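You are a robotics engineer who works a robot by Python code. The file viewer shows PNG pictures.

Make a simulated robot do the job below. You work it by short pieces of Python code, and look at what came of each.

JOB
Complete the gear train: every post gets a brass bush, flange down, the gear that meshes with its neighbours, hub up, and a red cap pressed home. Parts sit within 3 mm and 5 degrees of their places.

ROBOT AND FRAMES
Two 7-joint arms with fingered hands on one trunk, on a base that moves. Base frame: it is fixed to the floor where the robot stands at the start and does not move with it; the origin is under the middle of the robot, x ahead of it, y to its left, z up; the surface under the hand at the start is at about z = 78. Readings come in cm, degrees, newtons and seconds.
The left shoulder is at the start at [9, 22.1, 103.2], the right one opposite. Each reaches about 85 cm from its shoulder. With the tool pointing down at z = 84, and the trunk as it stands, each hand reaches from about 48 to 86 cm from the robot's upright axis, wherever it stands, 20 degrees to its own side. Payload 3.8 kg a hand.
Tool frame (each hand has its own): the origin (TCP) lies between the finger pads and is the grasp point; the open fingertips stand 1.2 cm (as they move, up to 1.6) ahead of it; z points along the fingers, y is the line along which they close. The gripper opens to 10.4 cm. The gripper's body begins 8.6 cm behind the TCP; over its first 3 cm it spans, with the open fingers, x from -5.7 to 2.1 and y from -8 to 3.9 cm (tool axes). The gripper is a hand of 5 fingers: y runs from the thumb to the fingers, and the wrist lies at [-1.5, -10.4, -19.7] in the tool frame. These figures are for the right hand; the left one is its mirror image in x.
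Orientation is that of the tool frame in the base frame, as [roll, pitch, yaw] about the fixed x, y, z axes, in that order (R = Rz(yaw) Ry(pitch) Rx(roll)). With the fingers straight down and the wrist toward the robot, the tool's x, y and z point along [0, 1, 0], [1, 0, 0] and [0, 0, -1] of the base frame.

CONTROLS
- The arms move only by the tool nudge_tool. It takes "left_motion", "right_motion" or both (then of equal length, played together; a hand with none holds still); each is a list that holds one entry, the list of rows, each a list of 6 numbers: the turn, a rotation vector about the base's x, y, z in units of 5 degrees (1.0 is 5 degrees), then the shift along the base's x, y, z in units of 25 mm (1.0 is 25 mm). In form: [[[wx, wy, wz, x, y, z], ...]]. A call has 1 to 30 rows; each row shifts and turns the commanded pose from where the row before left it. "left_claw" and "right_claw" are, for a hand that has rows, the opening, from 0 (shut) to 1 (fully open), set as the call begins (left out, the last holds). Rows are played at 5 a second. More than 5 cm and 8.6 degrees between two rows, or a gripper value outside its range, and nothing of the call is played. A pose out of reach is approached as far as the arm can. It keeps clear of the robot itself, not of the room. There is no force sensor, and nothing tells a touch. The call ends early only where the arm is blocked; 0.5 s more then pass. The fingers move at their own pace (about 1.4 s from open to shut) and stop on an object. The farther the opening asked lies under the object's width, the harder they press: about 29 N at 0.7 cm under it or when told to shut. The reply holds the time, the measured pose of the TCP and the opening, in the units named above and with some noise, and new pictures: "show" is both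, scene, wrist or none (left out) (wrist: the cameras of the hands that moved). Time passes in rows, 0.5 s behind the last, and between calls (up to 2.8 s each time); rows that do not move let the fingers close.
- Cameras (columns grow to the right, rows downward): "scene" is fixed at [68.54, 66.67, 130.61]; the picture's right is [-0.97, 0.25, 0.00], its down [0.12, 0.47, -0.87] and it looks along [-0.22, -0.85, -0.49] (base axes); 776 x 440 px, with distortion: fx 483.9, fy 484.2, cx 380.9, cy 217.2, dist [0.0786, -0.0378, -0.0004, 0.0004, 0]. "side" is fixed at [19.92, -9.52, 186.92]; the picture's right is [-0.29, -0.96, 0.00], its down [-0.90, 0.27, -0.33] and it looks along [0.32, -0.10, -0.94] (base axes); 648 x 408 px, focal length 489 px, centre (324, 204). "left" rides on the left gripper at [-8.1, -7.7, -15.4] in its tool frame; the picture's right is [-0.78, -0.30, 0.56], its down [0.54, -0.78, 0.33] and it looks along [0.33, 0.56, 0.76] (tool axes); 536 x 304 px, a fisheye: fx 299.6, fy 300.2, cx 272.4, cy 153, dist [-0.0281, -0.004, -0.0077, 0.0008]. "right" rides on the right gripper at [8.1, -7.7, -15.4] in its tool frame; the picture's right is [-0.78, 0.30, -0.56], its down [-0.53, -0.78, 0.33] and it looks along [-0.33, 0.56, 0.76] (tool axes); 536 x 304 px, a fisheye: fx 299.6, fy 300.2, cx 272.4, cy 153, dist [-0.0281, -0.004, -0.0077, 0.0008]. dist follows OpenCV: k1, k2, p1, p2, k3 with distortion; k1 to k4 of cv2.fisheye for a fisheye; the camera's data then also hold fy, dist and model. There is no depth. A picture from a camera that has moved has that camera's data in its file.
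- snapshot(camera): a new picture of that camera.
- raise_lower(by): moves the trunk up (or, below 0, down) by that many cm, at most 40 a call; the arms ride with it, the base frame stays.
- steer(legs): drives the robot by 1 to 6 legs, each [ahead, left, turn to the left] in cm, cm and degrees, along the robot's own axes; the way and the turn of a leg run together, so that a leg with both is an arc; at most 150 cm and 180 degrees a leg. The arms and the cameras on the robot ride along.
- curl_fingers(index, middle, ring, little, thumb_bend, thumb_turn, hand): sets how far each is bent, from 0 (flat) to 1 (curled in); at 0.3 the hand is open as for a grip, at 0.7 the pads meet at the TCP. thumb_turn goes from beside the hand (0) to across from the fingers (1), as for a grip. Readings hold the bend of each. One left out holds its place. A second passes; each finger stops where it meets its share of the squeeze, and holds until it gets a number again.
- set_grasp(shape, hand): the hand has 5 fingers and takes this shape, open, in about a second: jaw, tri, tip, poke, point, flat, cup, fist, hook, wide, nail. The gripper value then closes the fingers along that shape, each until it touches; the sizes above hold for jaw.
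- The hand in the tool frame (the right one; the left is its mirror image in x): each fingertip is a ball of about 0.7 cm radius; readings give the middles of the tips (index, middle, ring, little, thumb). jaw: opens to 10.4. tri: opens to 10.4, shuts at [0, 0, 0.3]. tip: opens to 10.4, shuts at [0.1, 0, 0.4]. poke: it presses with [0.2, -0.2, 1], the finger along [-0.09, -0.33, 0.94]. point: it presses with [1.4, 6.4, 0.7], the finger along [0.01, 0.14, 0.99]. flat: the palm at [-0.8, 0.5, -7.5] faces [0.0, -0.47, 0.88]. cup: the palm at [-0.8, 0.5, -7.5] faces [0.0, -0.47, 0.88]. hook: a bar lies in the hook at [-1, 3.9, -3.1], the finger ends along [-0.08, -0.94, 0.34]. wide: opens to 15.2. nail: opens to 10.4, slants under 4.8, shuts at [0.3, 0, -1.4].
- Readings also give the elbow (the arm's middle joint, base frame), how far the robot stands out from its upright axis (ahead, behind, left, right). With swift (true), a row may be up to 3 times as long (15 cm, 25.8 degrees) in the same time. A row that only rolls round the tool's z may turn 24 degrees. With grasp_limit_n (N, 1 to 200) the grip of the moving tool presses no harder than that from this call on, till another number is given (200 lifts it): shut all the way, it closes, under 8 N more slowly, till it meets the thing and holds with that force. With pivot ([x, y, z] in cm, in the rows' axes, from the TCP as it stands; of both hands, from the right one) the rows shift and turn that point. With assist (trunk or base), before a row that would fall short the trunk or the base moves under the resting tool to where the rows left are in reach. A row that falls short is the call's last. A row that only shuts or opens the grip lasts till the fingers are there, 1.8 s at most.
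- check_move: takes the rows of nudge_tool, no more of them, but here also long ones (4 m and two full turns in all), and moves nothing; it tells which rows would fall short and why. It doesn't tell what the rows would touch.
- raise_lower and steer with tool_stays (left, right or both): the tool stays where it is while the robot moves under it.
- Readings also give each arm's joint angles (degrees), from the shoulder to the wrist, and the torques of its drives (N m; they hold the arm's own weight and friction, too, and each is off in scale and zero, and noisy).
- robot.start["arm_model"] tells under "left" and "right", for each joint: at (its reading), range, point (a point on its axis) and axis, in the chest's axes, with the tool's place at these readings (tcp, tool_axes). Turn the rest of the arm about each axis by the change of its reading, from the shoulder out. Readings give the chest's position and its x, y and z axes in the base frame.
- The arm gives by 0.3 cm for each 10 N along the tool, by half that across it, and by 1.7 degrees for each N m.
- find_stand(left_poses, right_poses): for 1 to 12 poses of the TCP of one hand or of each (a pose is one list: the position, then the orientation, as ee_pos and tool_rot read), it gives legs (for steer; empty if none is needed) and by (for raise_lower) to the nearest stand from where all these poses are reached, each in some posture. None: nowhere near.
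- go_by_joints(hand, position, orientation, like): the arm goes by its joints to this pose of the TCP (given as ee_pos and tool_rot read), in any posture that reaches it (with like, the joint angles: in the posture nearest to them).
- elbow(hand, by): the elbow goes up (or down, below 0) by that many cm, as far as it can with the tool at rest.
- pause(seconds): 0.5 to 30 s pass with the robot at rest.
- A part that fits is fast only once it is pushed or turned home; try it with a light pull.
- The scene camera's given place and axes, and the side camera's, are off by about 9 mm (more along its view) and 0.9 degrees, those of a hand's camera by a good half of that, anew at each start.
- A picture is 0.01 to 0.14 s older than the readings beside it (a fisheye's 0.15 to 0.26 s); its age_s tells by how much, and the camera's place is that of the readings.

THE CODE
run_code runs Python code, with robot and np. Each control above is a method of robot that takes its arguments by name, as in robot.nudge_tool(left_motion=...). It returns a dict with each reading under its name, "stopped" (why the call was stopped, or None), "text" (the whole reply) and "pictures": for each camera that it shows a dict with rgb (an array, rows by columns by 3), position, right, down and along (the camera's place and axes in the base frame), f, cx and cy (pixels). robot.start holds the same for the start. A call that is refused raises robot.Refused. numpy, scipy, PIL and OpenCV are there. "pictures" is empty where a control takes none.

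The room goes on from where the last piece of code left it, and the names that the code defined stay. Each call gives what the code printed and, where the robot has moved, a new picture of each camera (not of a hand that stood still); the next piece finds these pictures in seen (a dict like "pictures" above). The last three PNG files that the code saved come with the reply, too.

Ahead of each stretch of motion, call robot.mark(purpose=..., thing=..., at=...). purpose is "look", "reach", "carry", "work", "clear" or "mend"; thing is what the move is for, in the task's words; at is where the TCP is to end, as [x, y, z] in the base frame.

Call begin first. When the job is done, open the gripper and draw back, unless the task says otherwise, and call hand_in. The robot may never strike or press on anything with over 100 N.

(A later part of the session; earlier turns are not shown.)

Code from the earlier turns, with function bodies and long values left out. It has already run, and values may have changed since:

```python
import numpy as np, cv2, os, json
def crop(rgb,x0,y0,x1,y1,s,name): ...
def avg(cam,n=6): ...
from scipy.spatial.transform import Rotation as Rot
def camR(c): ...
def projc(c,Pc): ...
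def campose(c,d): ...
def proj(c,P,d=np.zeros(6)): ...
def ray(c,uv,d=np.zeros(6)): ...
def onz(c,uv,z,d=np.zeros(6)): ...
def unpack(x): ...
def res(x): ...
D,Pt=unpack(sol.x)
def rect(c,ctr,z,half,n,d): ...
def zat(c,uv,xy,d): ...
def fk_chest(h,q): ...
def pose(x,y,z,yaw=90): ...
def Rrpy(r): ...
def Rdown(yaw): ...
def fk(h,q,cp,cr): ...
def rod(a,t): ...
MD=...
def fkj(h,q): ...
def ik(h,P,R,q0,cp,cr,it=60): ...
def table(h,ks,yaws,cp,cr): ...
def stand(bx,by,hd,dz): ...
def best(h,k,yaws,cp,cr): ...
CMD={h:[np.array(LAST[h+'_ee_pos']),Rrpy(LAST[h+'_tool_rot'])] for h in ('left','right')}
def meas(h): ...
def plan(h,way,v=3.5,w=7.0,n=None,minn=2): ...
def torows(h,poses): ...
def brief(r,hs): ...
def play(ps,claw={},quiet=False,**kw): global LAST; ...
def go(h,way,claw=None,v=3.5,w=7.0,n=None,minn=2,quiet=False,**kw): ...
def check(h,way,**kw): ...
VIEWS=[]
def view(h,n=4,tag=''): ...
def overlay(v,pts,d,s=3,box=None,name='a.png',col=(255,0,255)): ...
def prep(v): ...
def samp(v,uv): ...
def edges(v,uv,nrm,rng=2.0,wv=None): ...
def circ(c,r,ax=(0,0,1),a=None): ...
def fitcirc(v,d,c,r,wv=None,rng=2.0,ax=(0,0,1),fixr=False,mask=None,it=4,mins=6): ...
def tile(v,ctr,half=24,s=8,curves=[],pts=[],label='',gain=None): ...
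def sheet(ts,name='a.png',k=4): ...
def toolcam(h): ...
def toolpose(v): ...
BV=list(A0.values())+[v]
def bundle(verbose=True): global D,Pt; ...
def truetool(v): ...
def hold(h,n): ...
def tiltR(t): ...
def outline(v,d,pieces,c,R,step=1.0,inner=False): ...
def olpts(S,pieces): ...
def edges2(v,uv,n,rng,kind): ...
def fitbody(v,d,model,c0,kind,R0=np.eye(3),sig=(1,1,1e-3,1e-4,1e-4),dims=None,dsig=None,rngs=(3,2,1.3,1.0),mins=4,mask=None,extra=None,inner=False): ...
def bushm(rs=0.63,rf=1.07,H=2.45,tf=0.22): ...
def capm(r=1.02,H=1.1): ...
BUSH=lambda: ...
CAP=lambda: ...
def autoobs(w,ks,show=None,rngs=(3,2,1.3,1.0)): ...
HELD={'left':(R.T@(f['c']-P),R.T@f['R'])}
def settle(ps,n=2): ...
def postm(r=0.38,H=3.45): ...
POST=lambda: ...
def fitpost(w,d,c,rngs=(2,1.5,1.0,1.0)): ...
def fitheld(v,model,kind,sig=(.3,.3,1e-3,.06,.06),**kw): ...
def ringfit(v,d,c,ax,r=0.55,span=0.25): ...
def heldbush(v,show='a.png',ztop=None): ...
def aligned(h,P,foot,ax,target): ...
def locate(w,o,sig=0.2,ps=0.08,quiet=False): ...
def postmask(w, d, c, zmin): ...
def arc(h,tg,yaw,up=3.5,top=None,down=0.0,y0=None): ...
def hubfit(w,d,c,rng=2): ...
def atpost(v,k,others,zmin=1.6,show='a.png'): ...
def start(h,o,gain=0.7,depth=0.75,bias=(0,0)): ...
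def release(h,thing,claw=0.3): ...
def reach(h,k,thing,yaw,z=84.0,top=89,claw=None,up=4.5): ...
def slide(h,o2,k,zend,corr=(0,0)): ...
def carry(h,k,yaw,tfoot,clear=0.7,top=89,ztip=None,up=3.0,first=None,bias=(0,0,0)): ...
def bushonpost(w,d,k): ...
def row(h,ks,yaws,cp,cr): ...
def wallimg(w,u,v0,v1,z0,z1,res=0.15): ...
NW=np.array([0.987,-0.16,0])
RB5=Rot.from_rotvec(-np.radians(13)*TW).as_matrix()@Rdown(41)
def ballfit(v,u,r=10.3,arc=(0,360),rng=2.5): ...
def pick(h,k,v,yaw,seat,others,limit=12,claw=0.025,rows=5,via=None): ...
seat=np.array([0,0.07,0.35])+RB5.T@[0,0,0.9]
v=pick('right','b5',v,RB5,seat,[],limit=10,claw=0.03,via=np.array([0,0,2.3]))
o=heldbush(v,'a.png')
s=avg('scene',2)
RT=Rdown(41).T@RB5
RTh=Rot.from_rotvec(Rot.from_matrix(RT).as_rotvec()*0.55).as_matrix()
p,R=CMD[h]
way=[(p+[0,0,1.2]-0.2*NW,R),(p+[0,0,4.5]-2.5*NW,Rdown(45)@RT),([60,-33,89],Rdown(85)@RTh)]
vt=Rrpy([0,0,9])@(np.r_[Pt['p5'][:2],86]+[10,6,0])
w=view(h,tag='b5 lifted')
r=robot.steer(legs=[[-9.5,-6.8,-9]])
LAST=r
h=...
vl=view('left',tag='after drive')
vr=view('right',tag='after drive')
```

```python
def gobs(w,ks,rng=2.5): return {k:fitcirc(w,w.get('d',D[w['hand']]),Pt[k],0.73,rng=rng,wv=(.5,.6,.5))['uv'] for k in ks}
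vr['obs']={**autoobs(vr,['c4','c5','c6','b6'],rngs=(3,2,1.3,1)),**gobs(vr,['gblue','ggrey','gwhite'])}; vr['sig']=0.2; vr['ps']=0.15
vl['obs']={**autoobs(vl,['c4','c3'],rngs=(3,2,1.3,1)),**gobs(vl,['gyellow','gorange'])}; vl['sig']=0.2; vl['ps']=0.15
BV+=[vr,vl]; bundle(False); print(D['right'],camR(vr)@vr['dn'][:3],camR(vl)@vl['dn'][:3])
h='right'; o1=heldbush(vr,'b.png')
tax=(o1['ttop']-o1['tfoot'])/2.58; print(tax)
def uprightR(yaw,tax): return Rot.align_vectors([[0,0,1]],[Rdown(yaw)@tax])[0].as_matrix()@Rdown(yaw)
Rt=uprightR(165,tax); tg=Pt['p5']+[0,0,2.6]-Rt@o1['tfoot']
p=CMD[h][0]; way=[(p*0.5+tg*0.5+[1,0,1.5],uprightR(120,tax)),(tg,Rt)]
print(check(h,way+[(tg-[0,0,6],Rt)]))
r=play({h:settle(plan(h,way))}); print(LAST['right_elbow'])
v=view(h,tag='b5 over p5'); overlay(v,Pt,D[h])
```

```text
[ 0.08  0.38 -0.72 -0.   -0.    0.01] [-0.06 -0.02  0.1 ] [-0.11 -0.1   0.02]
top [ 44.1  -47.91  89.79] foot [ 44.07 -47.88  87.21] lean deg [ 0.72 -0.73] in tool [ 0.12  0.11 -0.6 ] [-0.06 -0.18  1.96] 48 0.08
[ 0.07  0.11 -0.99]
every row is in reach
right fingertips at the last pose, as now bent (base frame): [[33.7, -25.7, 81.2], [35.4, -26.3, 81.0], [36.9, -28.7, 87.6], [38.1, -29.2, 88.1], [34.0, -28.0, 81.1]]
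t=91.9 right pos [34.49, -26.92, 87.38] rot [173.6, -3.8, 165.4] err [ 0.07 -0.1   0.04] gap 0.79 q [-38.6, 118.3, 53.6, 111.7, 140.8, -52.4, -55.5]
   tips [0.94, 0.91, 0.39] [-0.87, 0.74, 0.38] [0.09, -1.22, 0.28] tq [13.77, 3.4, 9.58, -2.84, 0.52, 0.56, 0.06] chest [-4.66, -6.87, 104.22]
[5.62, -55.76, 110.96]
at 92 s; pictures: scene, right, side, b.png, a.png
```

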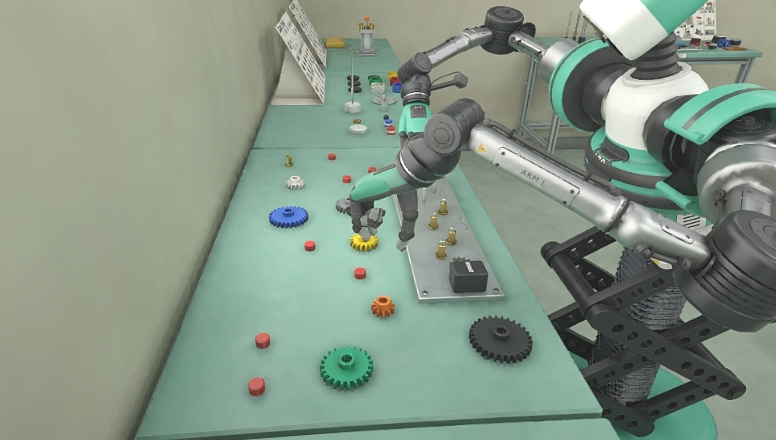

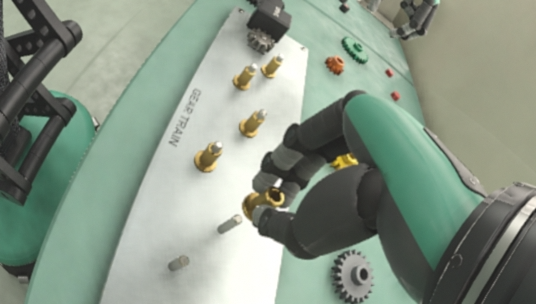

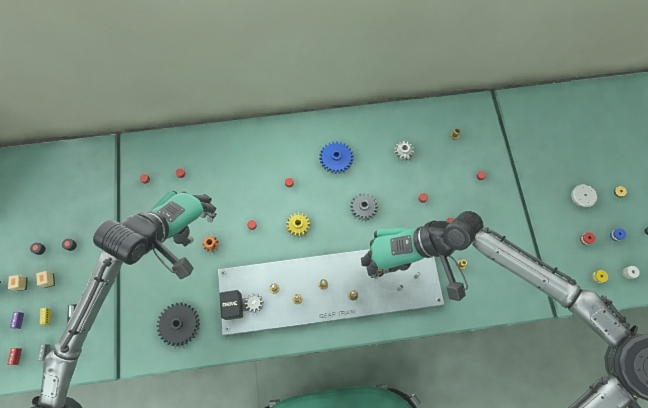

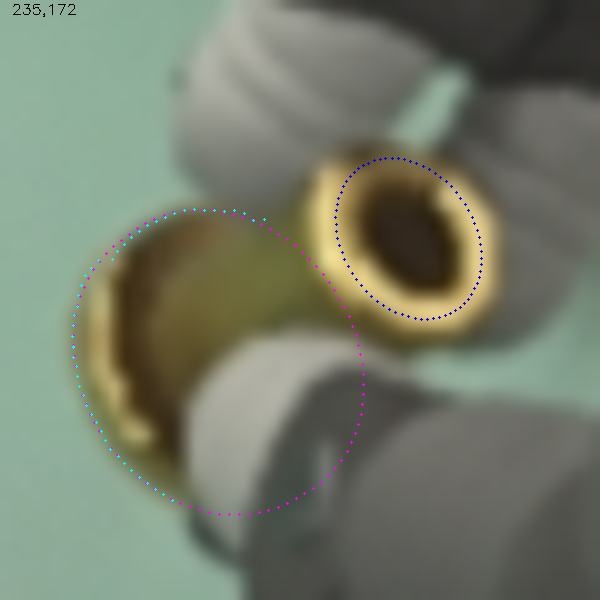

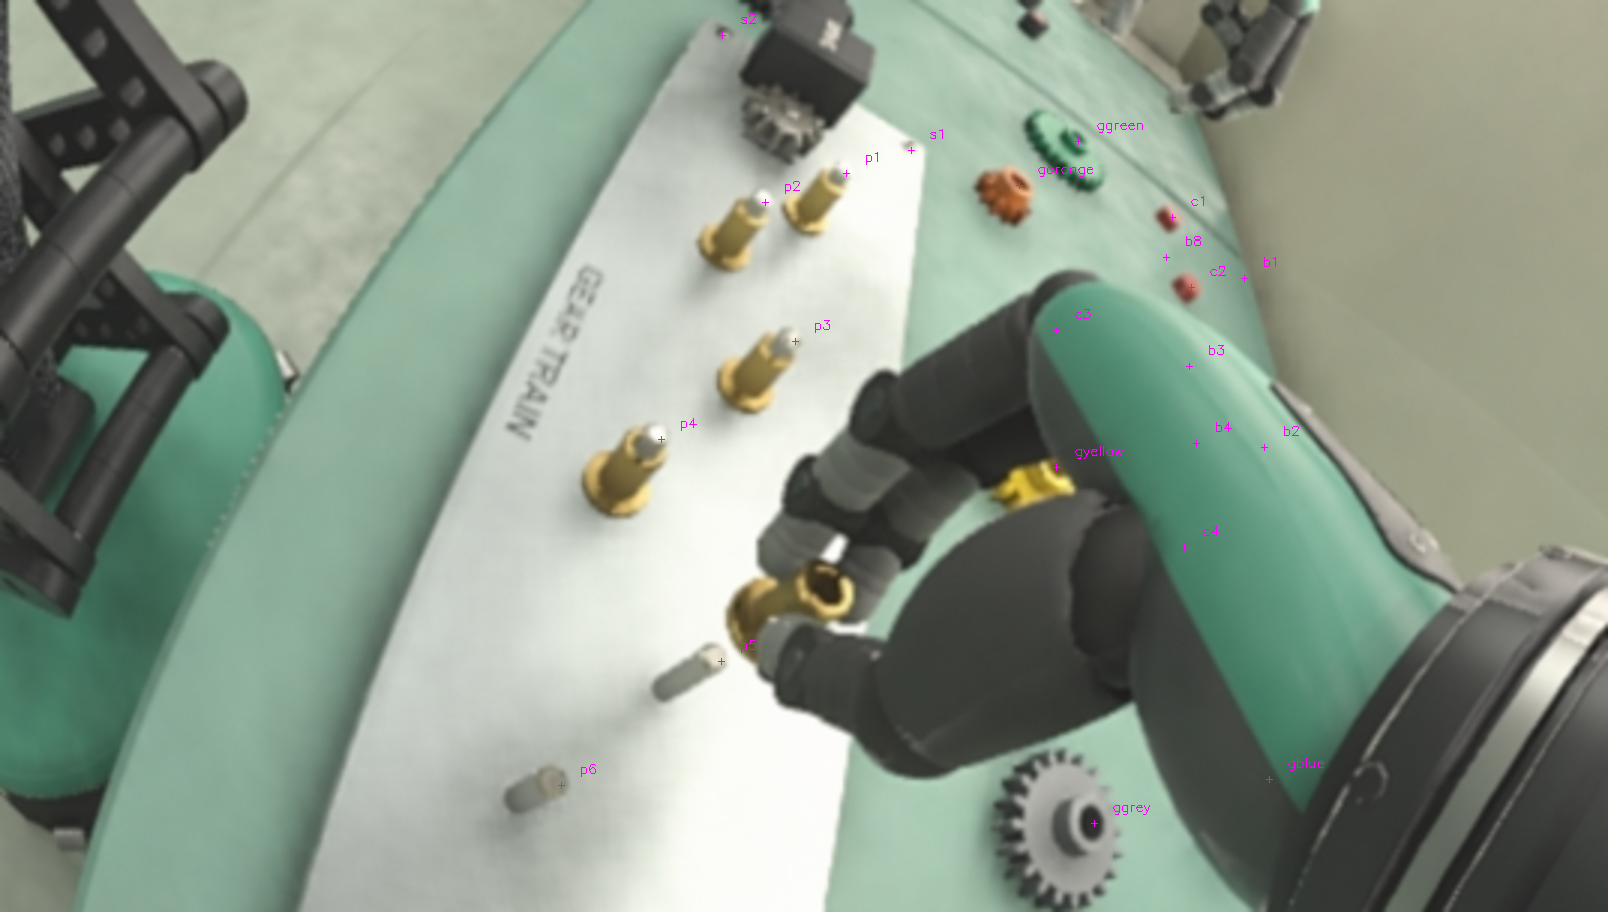

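```python
def pbobs(w,ks,show=None):
    d=w.get('d',D[w['hand']]); o={}; ts=[]
    for k in ks:
        f=fitbody(w,d,BUSH,Pt[k]-[0,0,3.45-2.58],'brass',rngs=(3,2,1.3,1)); o[k]=proj(w,f['c']+[0,0,3.45-2.58],d); ts.append(tile(w,f['curve'].mean(0),half=28,s=7,curves=[f['curve'],f['e']],label=k))
    if show: sheet(ts,show)
    return o
v['obs']={k:fitpost(v,D[h],onz(v,np.array(u)/3-.5,Pt[k][2],D[h]))['uv'] for k,u in dict(p5=(712,657),p6=(552,781)).items()}
locate(v,v['obs'],ps=0.2); v['obs'].update(pbobs(v,['p1','p2','p3','p4'],'b.png')); v['obs'].update(gobs(v,['ggrey'])); v['sig']=0.3; v['ps']=0.1
byt={w['tag']:w for w in VIEWS}
BV+=[v,byt['at b5']]; bundle()
u=byt['b5 held']; u['d']=byt['at b5']['d']; P,R=truetool(u); print(P,R.T@(Pt['b5']-P))
HELD[h]=(o1['ttop'],o1['R'].T@Rot.align_vectors([o1['ax']],[[0,0,1]])[0].as_matrix())
o=heldbush(v,'a.png'); print(Pt['p5'],onz(v,v['obs']['p5'],Pt['p5'][2],v['d']))
```

```text
view shift [ 0.24 -0.03 -0.16] [-0.04  0.03  0.02] {'p5': [0.0, 0.1], 'p6': [0.0, -0.1]}
side [ 0.45  0.56 -0.68] [-0.48  0.29  0.17] +- [0.28 0.38 0.14]
scene [-1.01  0.38  0.68] [-0.    0.69 -0.99] +- [0.15 0.12 0.13]
left [-0.37  0.34  0.64] [-0.13  0.05 -0.45] +- [0.04 0.04 0.08]
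right [ 0.09  0.37 -0.68] [-0.2  -0.04  0.58] +- [0.05 0.06 0.11]
{'b': (np.float64(80.78), np.float64(0.09)), 'c': (np.float64(79.38), np.float64(0.09)), 'g': (np.float64(80.35), np.float64(0.09)), 'p': (np.float64(82.79), np.float64(0.09)), 's': (np.float64(79.54), np.float64(0.1))}
scene None rms 0.31  {}
side None rms 0.33  {}
left None rms 0.43 (array([-0.02, -0.03,  0.04]), array([ 0.  , -0.1 ,  0.07])) {'c1': array([-0.73, -0.32]), 'c2': array([-0.74, -0.37]), 'p3': array([0.76, 0.34])}
right None rms 0.37 (array([-0.01, -0.03,  0.13]), array([ 0.01, -0.01,  0.03])) {'c3': array([-0.21, -0.77]), 'p4': array([-0.64, -0.5 ])}
left over b3 rms 0.09 (array([ 0.09,  0.03, -0.05]), array([ 0.03,  0.01, -0.02])) {}
left at b3 later rms 0.06 (array([0.  , 0.05, 0.12]), array([-0.  , -0.02, -0.  ])) {}
left b3 held rms 0.02 (array([-0.01, -0.02, -0.02]), array([ 0.  , -0.  ,  0.04])) {}
left b3 over p4 rms 0.13 (array([0.08, 0.07, 0.06]), array([ 0.02, -0.06, -0.09])) {}
left b4 over p3 rms 0.05 (array([-0.01,  0.08,  0.  ]), array([-0.03,  0.04,  0.03])) {}
left b3 at p4 rms 0.06 (array([-0.02, -0.07, -0.03]), array([0.01, 0.04, 0.05])) {}
left b3 seated rms 0.02 (array([-0.05,  0.02,  0.  ]), array([-0.02,  0.02, -0.06])) {}
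left over b2 rms 0.04 (array([-0.07,  0.06,  0.05]), array([0.  , 0.03, 0.03])) {}
left over b4 rms 0.13 (array([ 0.09, -0.08, -0.02]), array([ 0.03,  0.01, -0.04])) {}
left b2 over p2 rms 0.09 (array([ 0.05, -0.04, -0.04]), array([-0.02, -0.07, -0.05])) {}
left over b1 rms 0.21 (array([-0.09, -0.04,  0.03]), array([-0.07,  0.04,  0.02])) {}
left b1 over p1 rms 0.2 (array([-0.01, -0.01, -0.11]), array([-0.06, -0.07, -0.11])) {}
left over b8 rms 0.05 (array([-0.04,  0.08, -0.02]), array([-0.03,  0.06, -0.02])) {}
right over b5 rms 0.02 (array([-0.03, -0.01, -0.  ]), array([-0.02,  0.02, -0.01])) {}
left left waits rms 0.11 (array([ 0.03, -0.01, -0.04]), array([-0.05,  0.  ,  0.03])) {}
right b5 lifted rms 0.05 (array([0.08, 0.02, 0.01]), array([0.04, 0.02, 0.06])) {}
right after drive rms 0.13 (array([-0.09, -0.02,  0.14]), array([0.03, 0.03, 0.04])) {}
left after drive rms 0.06 (array([-0.11, -0.09,  0.02]), array([0.04, 0.08, 0.04])) {}
right b5 over p5 rms 0.18 (array([ 0.14, -0.02, -0.11]), array([-0.1 ,  0.05, -0.12])) {}
right at b5 rms 0.01 (array([-0.03,  0.01, -0.01]), array([-0.02,  0.  , -0.  ])) {}
tips [array([-0.41, -0.24]), array([ 0.48, -0.34]), array([-0.96, -0.46]), array([-0.18, -0.28]), array([-0.57,  0.01]), array([-0.33,  0.6 ])]
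[ 72.13 -42.78  80.18] [ 0.12  0.28 -0.55]
top [ 34.38 -26.79  87.97] foot [ 34.43 -26.74  85.39] lean deg [-1.11 -0.97] in tool [ 0.14  0.06 -0.6 ] [-0.06 -0.17  1.96] 46 0.11
[ 34.33 -26.76  82.79] [ 34.32 -26.75  82.79]
at 92 s; pictures: b.png, a.png
```

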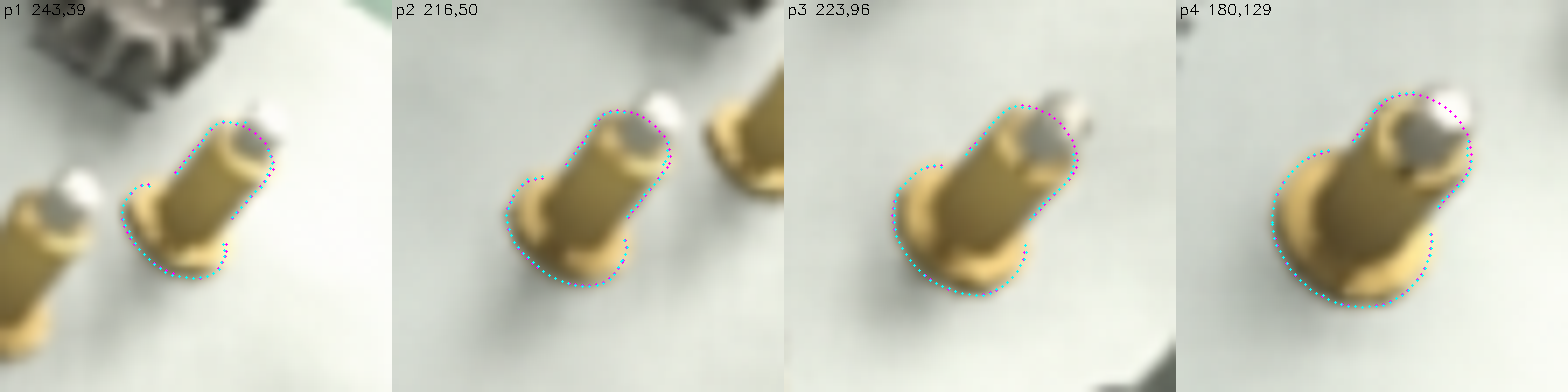

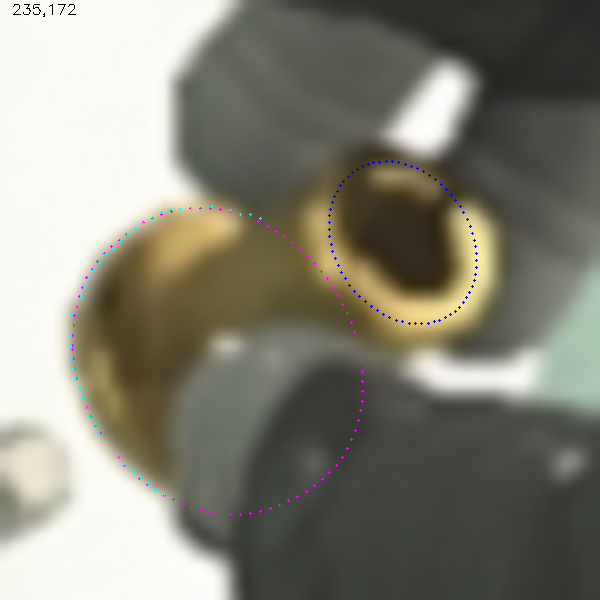

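```python
p,R=aligned(h,o['P'],o['foot'],[0,0,1],Pt['p5']+[0,0,0.45])
r=play({h:settle(plan(h,[(p,R)],v=1.2))})
def atpost(v,k,others,pbs=[],zmin=1.8,show='a.png'):
    h=v['hand']; ob={**autoobs(v,others,rngs=(3,2,1.5,1.0)),**pbobs(v,pbs)}
    if ob: locate(v,ob,quiet=True,sig=0.3)
    d=v.get('d',D[h])
    f=fitbody(v,d,POST,Pt[k],'grad',rngs=(2,1.5,1,1),mask=postmask(v,d,Pt[k],zmin)); ob[k]=f['uv']; locate(v,ob,sig=0.3)
    o=heldbush(v,None); o['post']=onz(v,ob[k],Pt[k][2],v['d']); print('post',Pt[k],'seen',o['post'],'offset',o['post']-o['foot'])
    sheet([o['tile'],tile(v,f['curve'].mean(0),half=30,s=10,curves=[f['curve'],f['e']])],show)
    return o
v=view(h,tag='b5 at p5'); o=atpost(v,'p5',['p6'],['p2','p3','p4'])
```

```text
t=92.9 right pos [34.23, -26.86, 85.38] rot [173.5, -3.8, 165.2] err [-0.09 -0.02  0.19] gap 0.8 q [-40.5, 117.9, 52.5, 112.4, 139.8, -50.2, -56.8]
   tips [0.94, 0.91, 0.39] [-0.87, 0.74, 0.38] [0.0, -1.19, 0.16] tq [12.9, 4.13, 9.66, -2.37, 0.42, 0.55, 0.02] chest [-4.66, -6.86, 104.22]
view shift [0.12 0.04 0.12] [0.03 0.14 0.03] {'p6': [-0.0, -0.1], 'p2': [0.0, -0.0], 'p3': [0.2, 0.1], 'p4': [-0.3, -0.1], 'p5': [0.2, 0.1]}
top [ 34.2  -26.8   85.92] foot [ 34.23 -26.76  83.34] lean deg [-0.6  -0.82] in tool [ 0.13  0.07 -0.6 ] [-0.06 -0.18  1.96] 44 0.11
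post [ 34.33 -26.76  82.79] seen [ 34.31 -26.76  82.79] offset [ 0.08  0.01 -0.55]
at 93 s; pictures: scene, right, side, a.png
```

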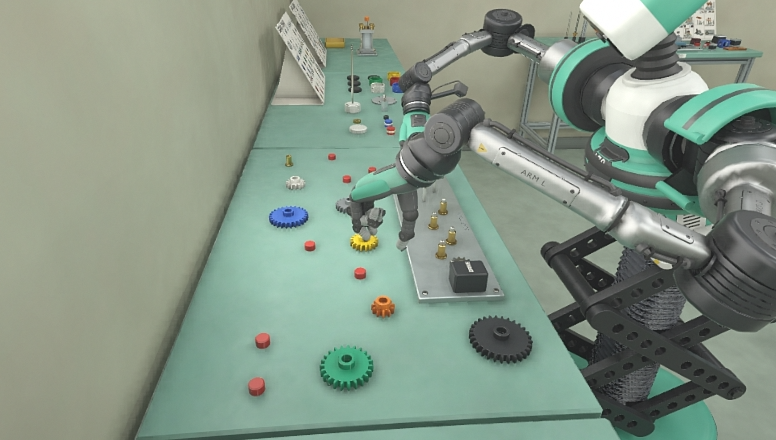

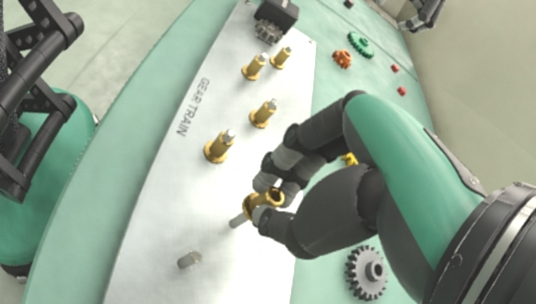

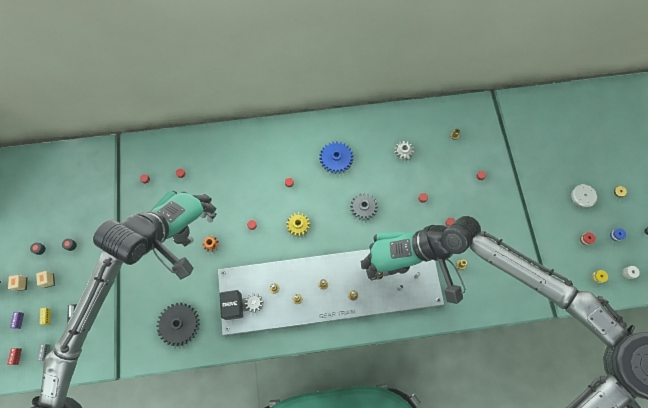

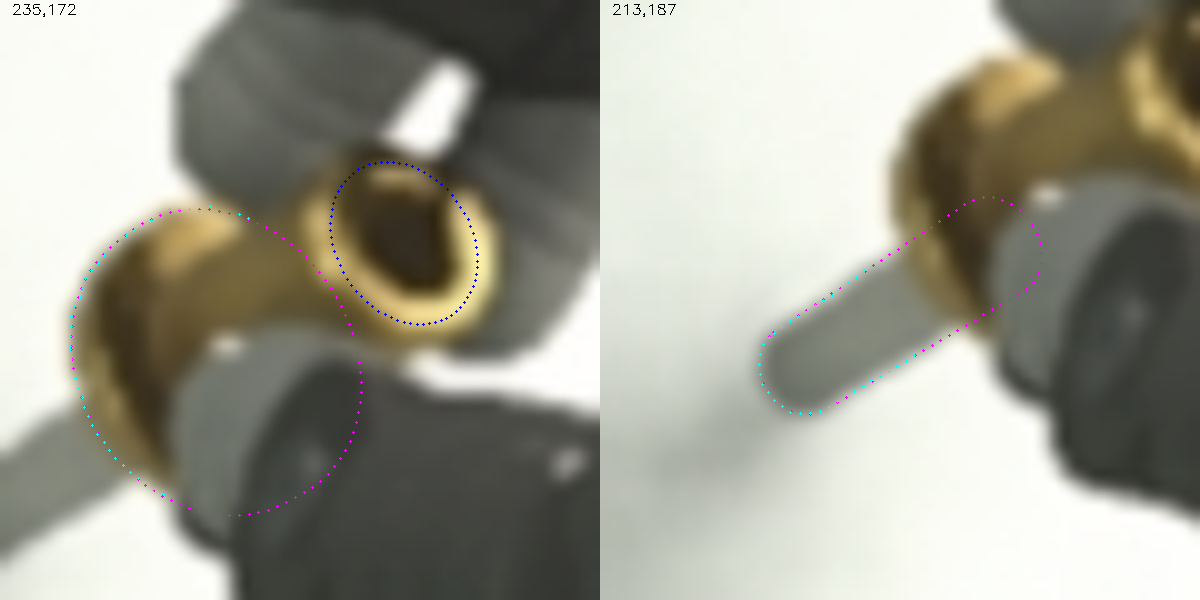

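```python
r=start('right',o,gain=0.3)
v=view(h,tag='b5 entering'); locate(v,{**autoobs(v,['p6'],rngs=(2,1.5,1)),**pbobs(v,['p2','p3','p4'])},sig=0.3); o2=heldbush(v); print(Pt['p5'])
```

```text
t=94.7 right pos [34.23, -27.0, 83.96] rot [173.5, -3.8, 165.2] err [-0.17 -0.18  0.07] gap 0.73 q [-42.3, 118.3, 52.0, 112.1, 139.5, -48.7, -58.1]
   tips [0.76, 0.99, 0.46] [-0.89, 0.79, 0.37] [0.0, -1.19, 0.16] tq [13.19, 3.72, 9.24, -2.5, 0.28, 0.57, -0.04] chest [-4.87, -6.84, 104.24]
view shift [0.1  0.   0.01] [-0.07  0.04 -0.01] {'p6': [0.1, -0.0], 'p2': [-0.0, 0.1], 'p3': [0.2, 0.2], 'p4': [-0.2, -0.2]}
top [ 34.39 -26.79  84.63] foot [ 34.35 -26.75  82.05] lean deg [ 0.8  -0.73] in tool [ 0.05  0.08 -0.61] [-0.08 -0.19  1.96] 44 0.1
[ 34.33 -26.76  82.79]
at 95 s; pictures: scene, right, side, a.png
```

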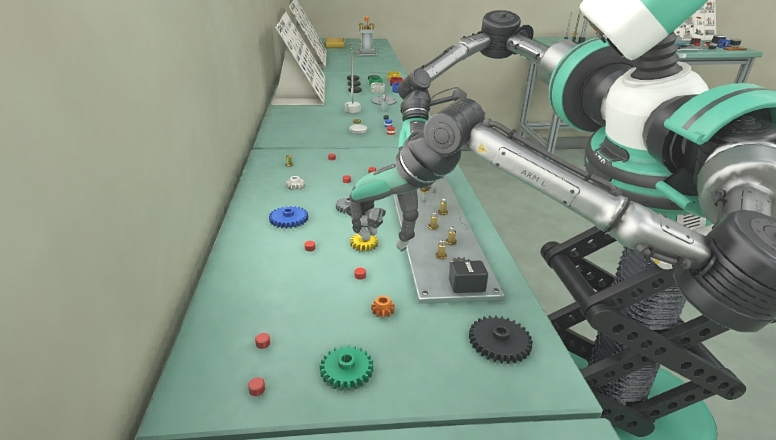

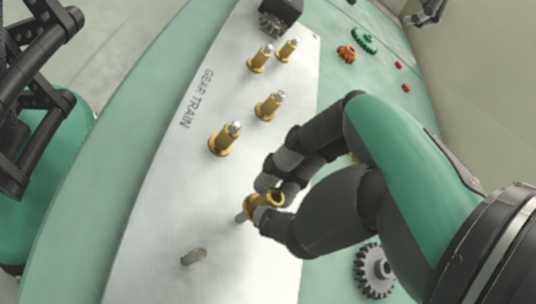

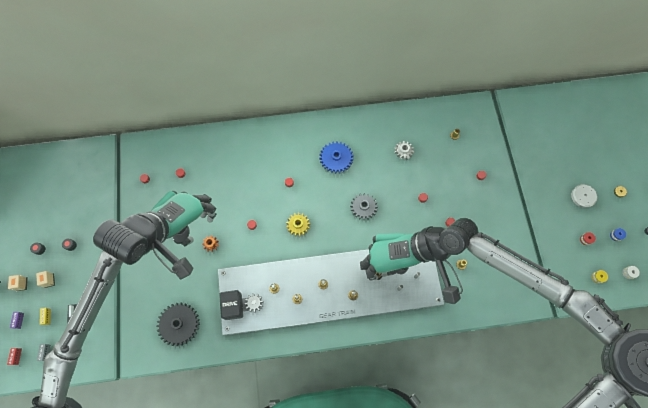

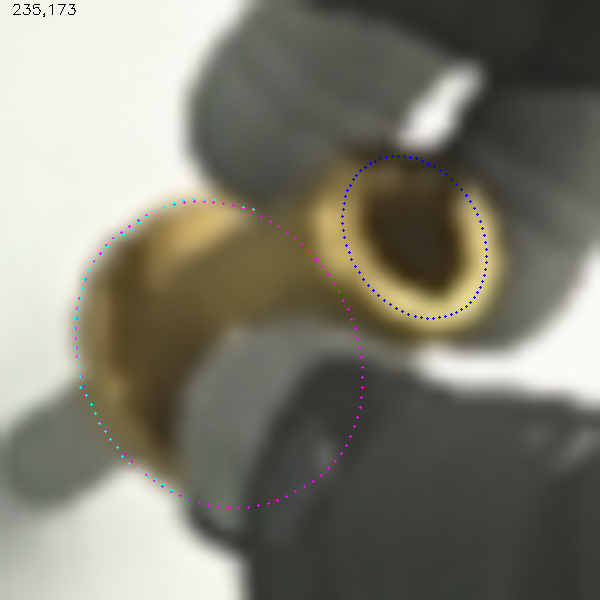

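```python
r=slide(h,o2,'p5',Pt['p5'][2]-3.45)
print(check(h,arc(h,[*Pt['b6'][:2],84],72,up=4.5,top=89)+[([*Pt['b6'][:2],80.2],72)]))
w=view(h,2,'b5 seated'); crop(w['rgb'],200,150,340,270,6,'b.png')
```

```text
t=96.3 right pos [34.27, -26.96, 81.29] rot [173.5, -3.8, 165.2] err [-0.13 -0.14  0.11] gap 0.73 q [-45.5, 118.9, 51.1, 111.6, 138.9, -45.9, -60.5]
   tips [0.76, 0.99, 0.46] [-0.89, 0.79, 0.37] [0.0, -1.19, 0.16] tq [13.77, 2.78, 9.24, -3.07, 0.08, 0.68, -0.11] chest [-4.89, -6.82, 104.24]
right hand would fall short: row 17 (row 17: joint 1, 2 at its end (1 is at the shoulder); short by 1.1 cm and 1.0 degrees; another posture of the arm reaches the last pose; with assist the robot looks for a place from which the rows are in reach)
right fingertips at the last pose, as now bent (base frame): [[63.1, -56.5, 79.9], [62.4, -58.1, 79.9], [60.8, -59.2, 86.8], [60.3, -60.3, 87.4], [60.8, -56.6, 80.1]]
at 96 s; pictures: scene, right, side, b.png
```

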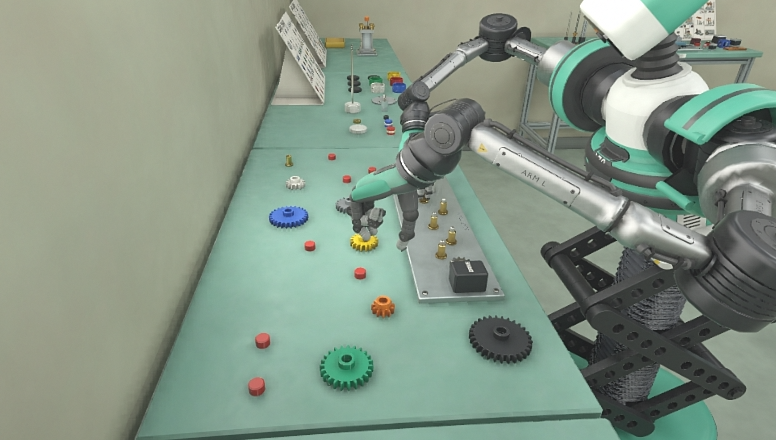

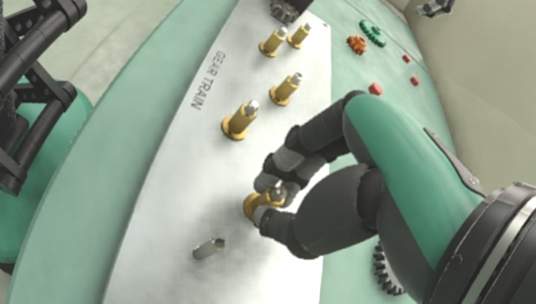

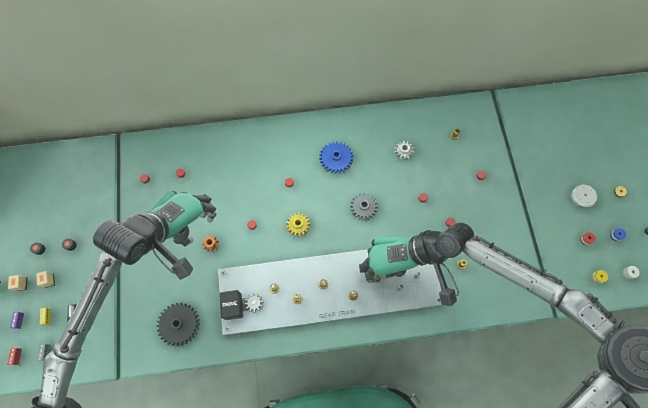

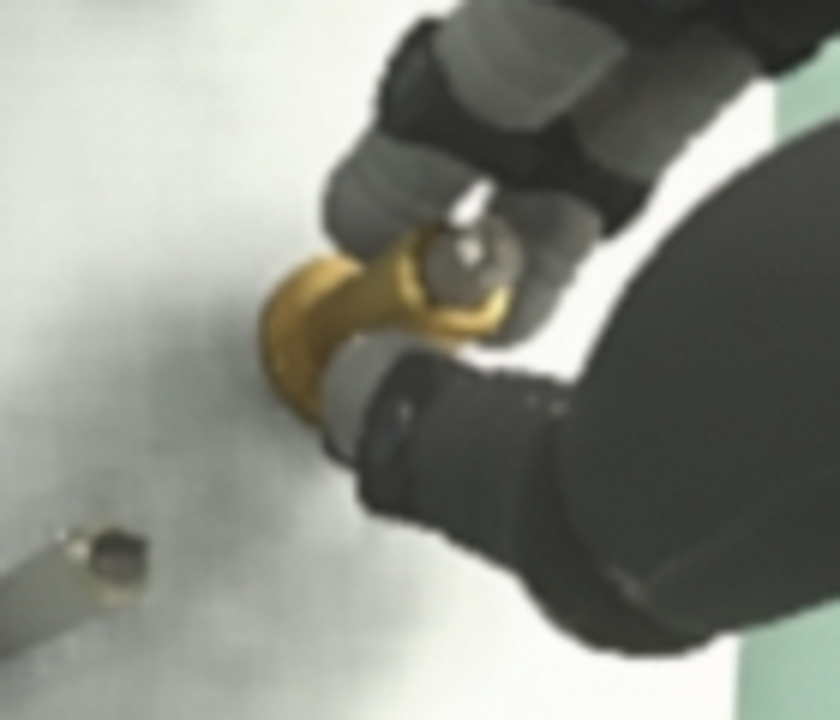

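```python
release(h,'brass bush',0.3)
p,R=CMD[h]
r=play({h:plan(h,[(p+[0,0,4],R),(p+[4,-4,8],Rdown(150))])})
robot.mark(purpose='reach',thing='brass bush',at=[*Pt['b6'][:2].round(1),80.4])
print(LAST['right_elbow'])
LAST=robot.elbow(hand='right',by=-14); brief(LAST,['right']); print(LAST['right_elbow'])
def way_to(h,tg,yaw,top=89):
    p0=CMD[h][0]; y0=Rot.from_matrix(CMD[h][1]).as_euler('xyz',degrees=True)[2]; y0+=360*np.round((yaw-y0)/360); tg=np.array(tg,float)
    return [(np.r_[p0[:2]*0.25+tg[:2]*0.75,top],y0*0.25+yaw*0.75),(tg,yaw)]
way=way_to(h,[*Pt['b6'][:2],84],72,88.5)
print(check(h,way+[([*Pt['b6'][:2],80.2],72)]))
```

```text
t=99.9 right pos [38.44, -30.9, 89.27] rot [179.9, 0.1, 150.0] err [ 0.04 -0.08  0.09] gap 2.93 q [-30.3, 120.5, 48.3, 109.0, 130.9, -49.7, -38.5]
   tips [0.89, 2.23, 0.41] [-0.93, 2.24, 0.44] [-0.02, -2.28, 0.22] tq [13.62, 4.69, 9.53, -3.05, 0.28, 0.65, -0.05] chest [-4.86, -6.84, 104.24]
[4.87, -55.02, 112.91]
t=101.4 right pos [38.44, -30.94, 89.23] rot [179.9, 0.1, 150.0] err [ 0.04 -0.12  0.05] gap 2.93 q [-67.4, 114.2, 91.9, 108.8, 111.9, -63.1, -28.8]
   tips [0.89, 2.23, 0.41] [-0.93, 2.24, 0.44] [-0.02, -2.28, 0.22] tq [14.03, 1.31, 10.07, -1.78, 0.28, 0.77, -0.03] chest [-4.84, -6.79, 104.38]
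[5.73, -56.4, 105.16]
right hand would fall short: row 13 (row 13: joint 1, 2 at its end (1 is at the shoulder); short by 1.2 cm and 1.0 degrees; another posture of the arm reaches the last pose; with assist the robot looks for a place from which the rows are in reach)
right fingertips at the last pose, as now bent (base frame): [[64.3, -56.8, 79.9], [63.8, -58.6, 79.9], [60.5, -59.2, 85.9], [60.1, -60.2, 86.5], [59.8, -56.3, 79.9]]
at 101 s; pictures: scene, right, side
```

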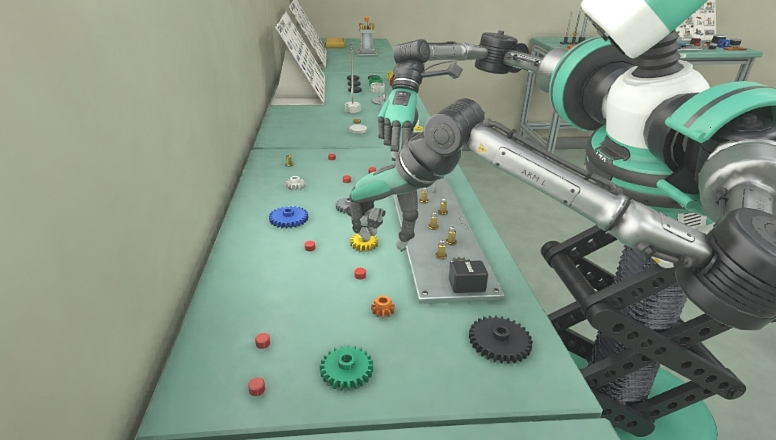

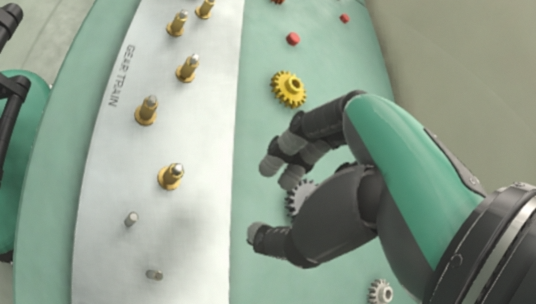

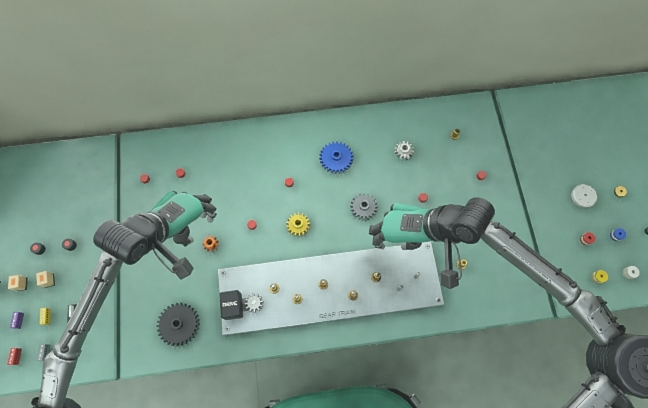

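```python
cp=np.array(LAST['chest position']); cr=np.array(LAST['chest axes']).T; q0=np.array(LAST['right_joint angles'])
for tg,yaw in [([*Pt['b6'][:2],80.3],72),([*Pt['b6'][:2],80.3],60),([*Pt['p6'][:2],82],160),([56,-52,90],85),([50,-46,90],105)]:
    q,e,m,pts=ik('right',tg,Rdown(yaw),[100,40,-75,80,80,-65,10],cp,cr); print(np.round(tg),yaw,q.round(),round(e,2),round(m),'elbow',pts[3])
for tg,yaw in [([56,-52,90],85),([50,-46,90],105)]:
    q1,e,m,pts=ik('right',tg,Rdown(yaw),[100,40,-75,80,80,-65,10],cp,cr)
    for a in np.linspace(0,1,9):
        P,R,pts=fk('right',q0*(1-a)+q1*a,cp,cr); print(round(a,2),P,'z',R[:,2],'u',round(P@NW,1),'elbow',pts[3])
```

```text
[ 62. -57.  80.] 72 [100.  27. -75.  23.  74. -53.   5.] 0.0 21 elbow [ 20.56 -44.19 101.02]
[ 62. -57.  80.] 60 [100.  28. -78.  27.  65. -55.  25.] 0.0 25 elbow [ 20.44 -44.38 100.96]
[ 30. -31.  82.] 160 [ 85.  77. -69. 123. 108. -62. -39.] 0.0 21 elbow [  0.05 -58.08 100.77]
[ 56 -52  90] 85 [104.  49. -75.  65.  76. -65.  11.] 0.0 50 elbow [ 13.15 -52.6  103.34]
[ 50 -46  90] 105 [101.  60. -72.  85.  86. -66.  -0.] 0.0 49 elbow [  8.58 -55.44 102.58]
0.0 [ 38.37 -30.91  89.22] z [ 0.  0. -1.] u 42.8 elbow [  5.8  -56.61 105.01]
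0.12 [ 39.75 -43.85  90.91] z [ 0.   -0.11 -0.99] u 46.2 elbow [  0.99 -57.72 107.47]
0.25 [ 38.03 -55.29  91.74] z [-0.01 -0.1  -1.  ] u 46.4 elbow [ -3.6  -58.33 106.84]
0.38 [ 35.63 -62.85  89.82] z [ 0. -0. -1.] u 45.2 elbow [ -6.32 -58.5  103.76]
0.5 [ 35.49 -65.51  85.74] z [ 0.02  0.13 -0.99] u 45.5 elbow [ -6.12 -58.3   99.67]
0.62 [ 38.85 -63.7   81.96] z [ 0.02  0.24 -0.97] u 48.5 elbow [ -2.87 -57.69  96.39]
0.75 [ 44.63 -59.15  80.86] z [-0.    0.27 -0.96] u 53.5 elbow [  2.54 -56.6   95.49]
0.88 [ 50.84 -54.42  83.45] z [-0.02  0.2  -0.98] u 58.9 elbow [  8.48 -54.93  97.85]
1.0 [ 55.99 -52.    90.  ] z [-0.  0. -1.] u 63.6 elbow [ 13.15 -52.6  103.34]
0.0 [ 38.37 -30.91  89.22] z [ 0.  0. -1.] u 42.8 elbow [  5.8  -56.61 105.01]
0.12 [ 39.1  -41.18  90.63] z [ 0.   -0.11 -0.99] u 45.2 elbow [  1.59 -57.56 107.7 ]
0.25 [ 37.86 -50.3   91.66] z [-0.01 -0.13 -0.99] u 45.4 elbow [ -2.66 -58.16 107.76]
0.38 [ 36.13 -56.5   90.97] z [-0.01 -0.07 -1.  ] u 44.7 elbow [ -5.61 -58.45 105.61]
0.5 [ 35.83 -58.95  88.72] z [ 0.    0.03 -1.  ] u 44.8 elbow [ -6.29 -58.49 102.3 ]
0.62 [ 37.9  -57.76  86.38] z [ 0.01  0.13 -0.99] u 46.7 elbow [ -4.44 -58.28  99.24]
0.75 [ 41.81 -53.98  85.47] z [ 0.01  0.18 -0.98] u 49.9 elbow [ -0.53 -57.75  97.78]
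0.88 [ 46.2  -49.37  86.69] z [-0.01  0.14 -0.99] u 53.5 elbow [  4.28 -56.83  98.83]
1.0 [ 49.99 -46.    90.  ] z [-0.  0. -1.] u 56.7 elbow [  8.58 -55.44 102.58]
at 101 s; pictures: none, as the robot has not moved
```

```python
q1,e,m,pts=ik('right',[50,-47,91.5],Rdown(105),[100,40,-75,80,80,-65,10],cp,cr)
LAST=robot.go_by_joints(hand='right',position=[50,-47,91.5],orientation=[180,0,105],like=[float(a) for a in q1]); CMD['right']=[np.array([50,-47,91.5]),Rdown(105)]; brief(LAST,['right']); print(LAST['right_elbow'])
way=way_to(h,[*Pt['b6'][:2],84],66,88)
t=check(h,way+[([*Pt['b6'][:2],80.2],66)]); print(t)
if t.startswith('every'):
    r=play({h:settle(plan(h,way))}); v=view(h,tag='over b6'); overlay(v,Pt,D[h])
```

```text
t=107.0 right pos [49.94, -47.17, 91.53] rot [179.9, -0.1, 104.8] err [-0.06 -0.17  0.03] gap 2.93 q [-27.5, 130.2, 35.2, 82.8, 127.1, -42.5, -11.3]
   tips [0.89, 2.23, 0.41] [-0.93, 2.24, 0.44] [-0.02, -2.28, 0.22] tq [16.38, 6.61, 9.1, -4.42, 0.1, 0.77, -0.02] chest [-4.75, -6.9, 104.24]
[7.61, -52.73, 116.1]
right hand would fall short: row 7 (row 7: joint 1, 2 at its end (1 is at the shoulder); short by 1.2 cm and 1.0 degrees; another posture of the arm reaches the last pose; with assist the robot looks for a place from which the rows are in reach)
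right fingertips at the last pose, as now bent (base frame): [[64.4, -57.0, 79.8], [63.7, -58.6, 79.8], [60.4, -58.9, 85.8], [59.8, -59.9, 86.4], [59.9, -56.0, 79.9]]
at 107 s; pictures: scene, right, side
```

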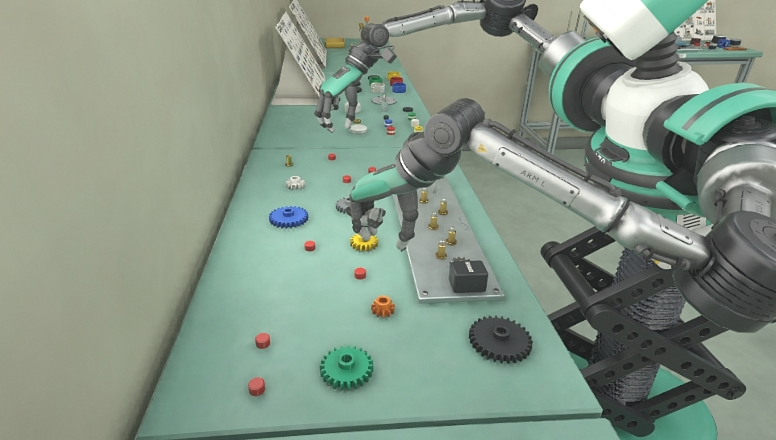

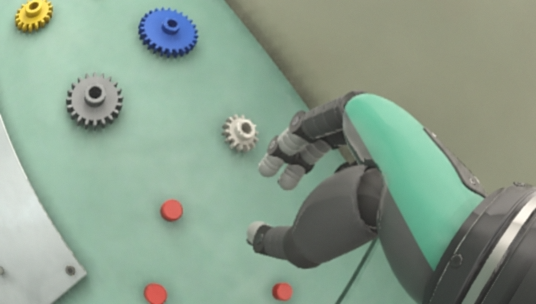

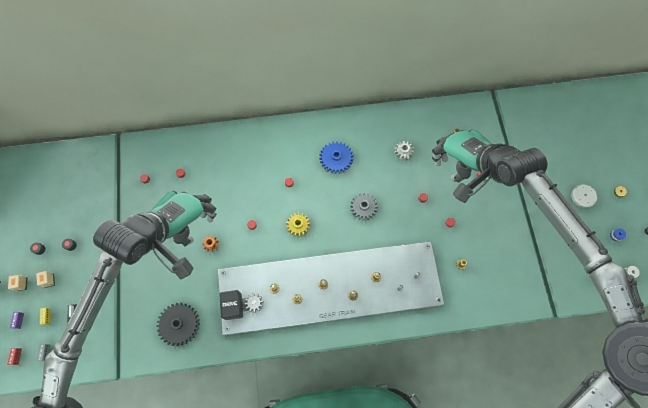

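```python
cp=np.array(LAST['chest position']); cr=np.array(LAST['chest axes']).T; q0=np.array(LAST['right_joint angles'])
def ik0(h,P,R,q0,cp,cr,it=40):
    Pc=cr.T@(np.array(P)-cp); Rc=cr.T@R; q=np.array(q0,float); rg=MD[h]['rg']
    for k in range(it):
        p,r,pts,J=fkj(h,q); e=np.r_[Pc-p,20*Rot.from_matrix(Rc@r.T).as_rotvec()]
        dq=J.T@np.linalg.solve(J@J.T+0.3*np.eye(6),e); dq*=min(1,0.3/(np.abs(dq).max()+1e-9)); q=np.clip(q+np.degrees(dq),rg[:,0],rg[:,1])
    return q,np.linalg.norm(e)
def pathdev(q1):
    X=np.array([fk('right',q0*(1-a)+q1*a,cp,cr)[0] for a in np.linspace(0,1,21)]); d=X[-1]-X[0]; t=np.clip((X-X[0])@d/(d@d),0,1)
    return np.linalg.norm(X-X[0]-t[:,None]*d,axis=1).max().round(1),(min(X[0,2],X[-1,2])-X[:,2].min()).round(1),X[:,2].min().round(1)
for yaw in (110,130,150):
    for s in (20,50,80,100):
        q,e=ik0('right',[*Pt['b7'][:2],88],Rdown(yaw),[s,75,15-s,120,100,-65,-10],cp,cr); print(yaw,q.round(),round(e,2),pathdev(q),fk('right',q,cp,cr)[2][3])
```

```text
110 [  8.  71.  25. 123.  85. -77.  -3.] 0.0 (np.float64(5.0), np.float64(0.2), np.float64(87.8)) [ -7.41 -57.28  94.72]
110 [ 47. 106. -29. 123. 106. -48.  -6.] 0.0 (np.float64(8.0), np.float64(0.0), np.float64(88.0)) [-10.06 -57.31 110.  ]
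110 [ 83.  98. -60. 123.  98. -57.  -3.] 0.0 (np.float64(13.8), np.float64(0.0), np.float64(88.0)) [ -9.87 -58.1  105.12]
110 [105.  97. -80. 123.  96. -60.  -3.] 0.0 (np.float64(16.7), np.float64(0.1), np.float64(87.9)) [ -9.7  -58.2  103.67]
130 [ 14.  77.  18. 115. 100. -76. -27.] 0.0 (np.float64(6.2), np.float64(0.0), np.float64(88.0)) [ -6.46 -57.99  97.17]
130 [ 48.  98. -28. 115. 117. -59. -33.] 0.0 (np.float64(9.5), np.float64(0.0), np.float64(88.0)) [ -8.16 -58.23 106.62]
130 [ 82.  94. -59. 115. 112. -63. -31.] 0.0 (np.float64(14.4), np.float64(0.0), np.float64(88.0)) [ -7.97 -58.44 104.3 ]
130 [104.  93. -80. 115. 111. -64. -30.] 0.0 (np.float64(17.1), np.float64(0.1), np.float64(87.9)) [ -7.89 -58.47 103.62]
150 [ 38.  76.  -5. 106. 109. -85. -47.] 0.0 (np.float64(10.5), np.float64(0.0), np.float64(88.0)) [ -3.52 -58.04  97.15]
150 [ 52.  85. -26. 106. 117. -77. -51.] 0.0 (np.float64(11.8), np.float64(0.0), np.float64(88.0)) [ -4.63 -58.62 101.49]
150 [ 83.  87. -58. 106. 120. -74. -52.] 0.0 (np.float64(15.4), np.float64(0.1), np.float64(87.9)) [ -4.88 -58.67 102.98]
150 [103.  88. -79. 106. 121. -74. -52.] 0.0 (np.float64(17.7), np.float64(0.4), np.float64(87.6)) [ -4.95 -58.66 103.45]
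at 107 s; pictures: none, as the robot has not moved
```

```python
tg=[*Pt['b7'][:2],85.0]
q1,e=ik0('right',tg,Rdown(145),[80,80,-58,108,115,-74,-48],cp,cr); print(q1.round(),pathdev(q1))
robot.mark(purpose='reach',thing='brass bush',at=[*Pt['b7'][:2].round(1),80.4])
LAST=robot.go_by_joints(hand='right',position=[float(a) for a in tg],orientation=[180,0,145],like=[float(a) for a in q1]); CMD['right']=[np.array(tg),Rdown(145)]; brief(LAST,['right']); print(LAST['right_elbow'])
v=view(h,tag='over b7'); overlay(v,Pt,D[h])
```

```text
[ 77.  90. -58. 109. 118. -67. -50.] (np.float64(15.5), np.float64(0.0), np.float64(85.0))
t=110.4 right pos [31.58, -46.33, 85.04] rot [-180.0, 0.1, 144.9] err [ 0.06 -0.15  0.04] gap 2.93 q [59.0, 89.9, -39.2, 109.3, 118.0, -67.3, -49.4]
   tips [0.89, 2.23, 0.41] [-0.93, 2.24, 0.44] [-0.02, -2.28, 0.22] tq [9.28, 8.35, 10.18, -1.63, 0.36, 0.59, 0.03] chest [-4.73, -6.92, 104.07]
[-6.17, -58.58, 103.02]
at 110 s; pictures: scene, right, side, a.png
```

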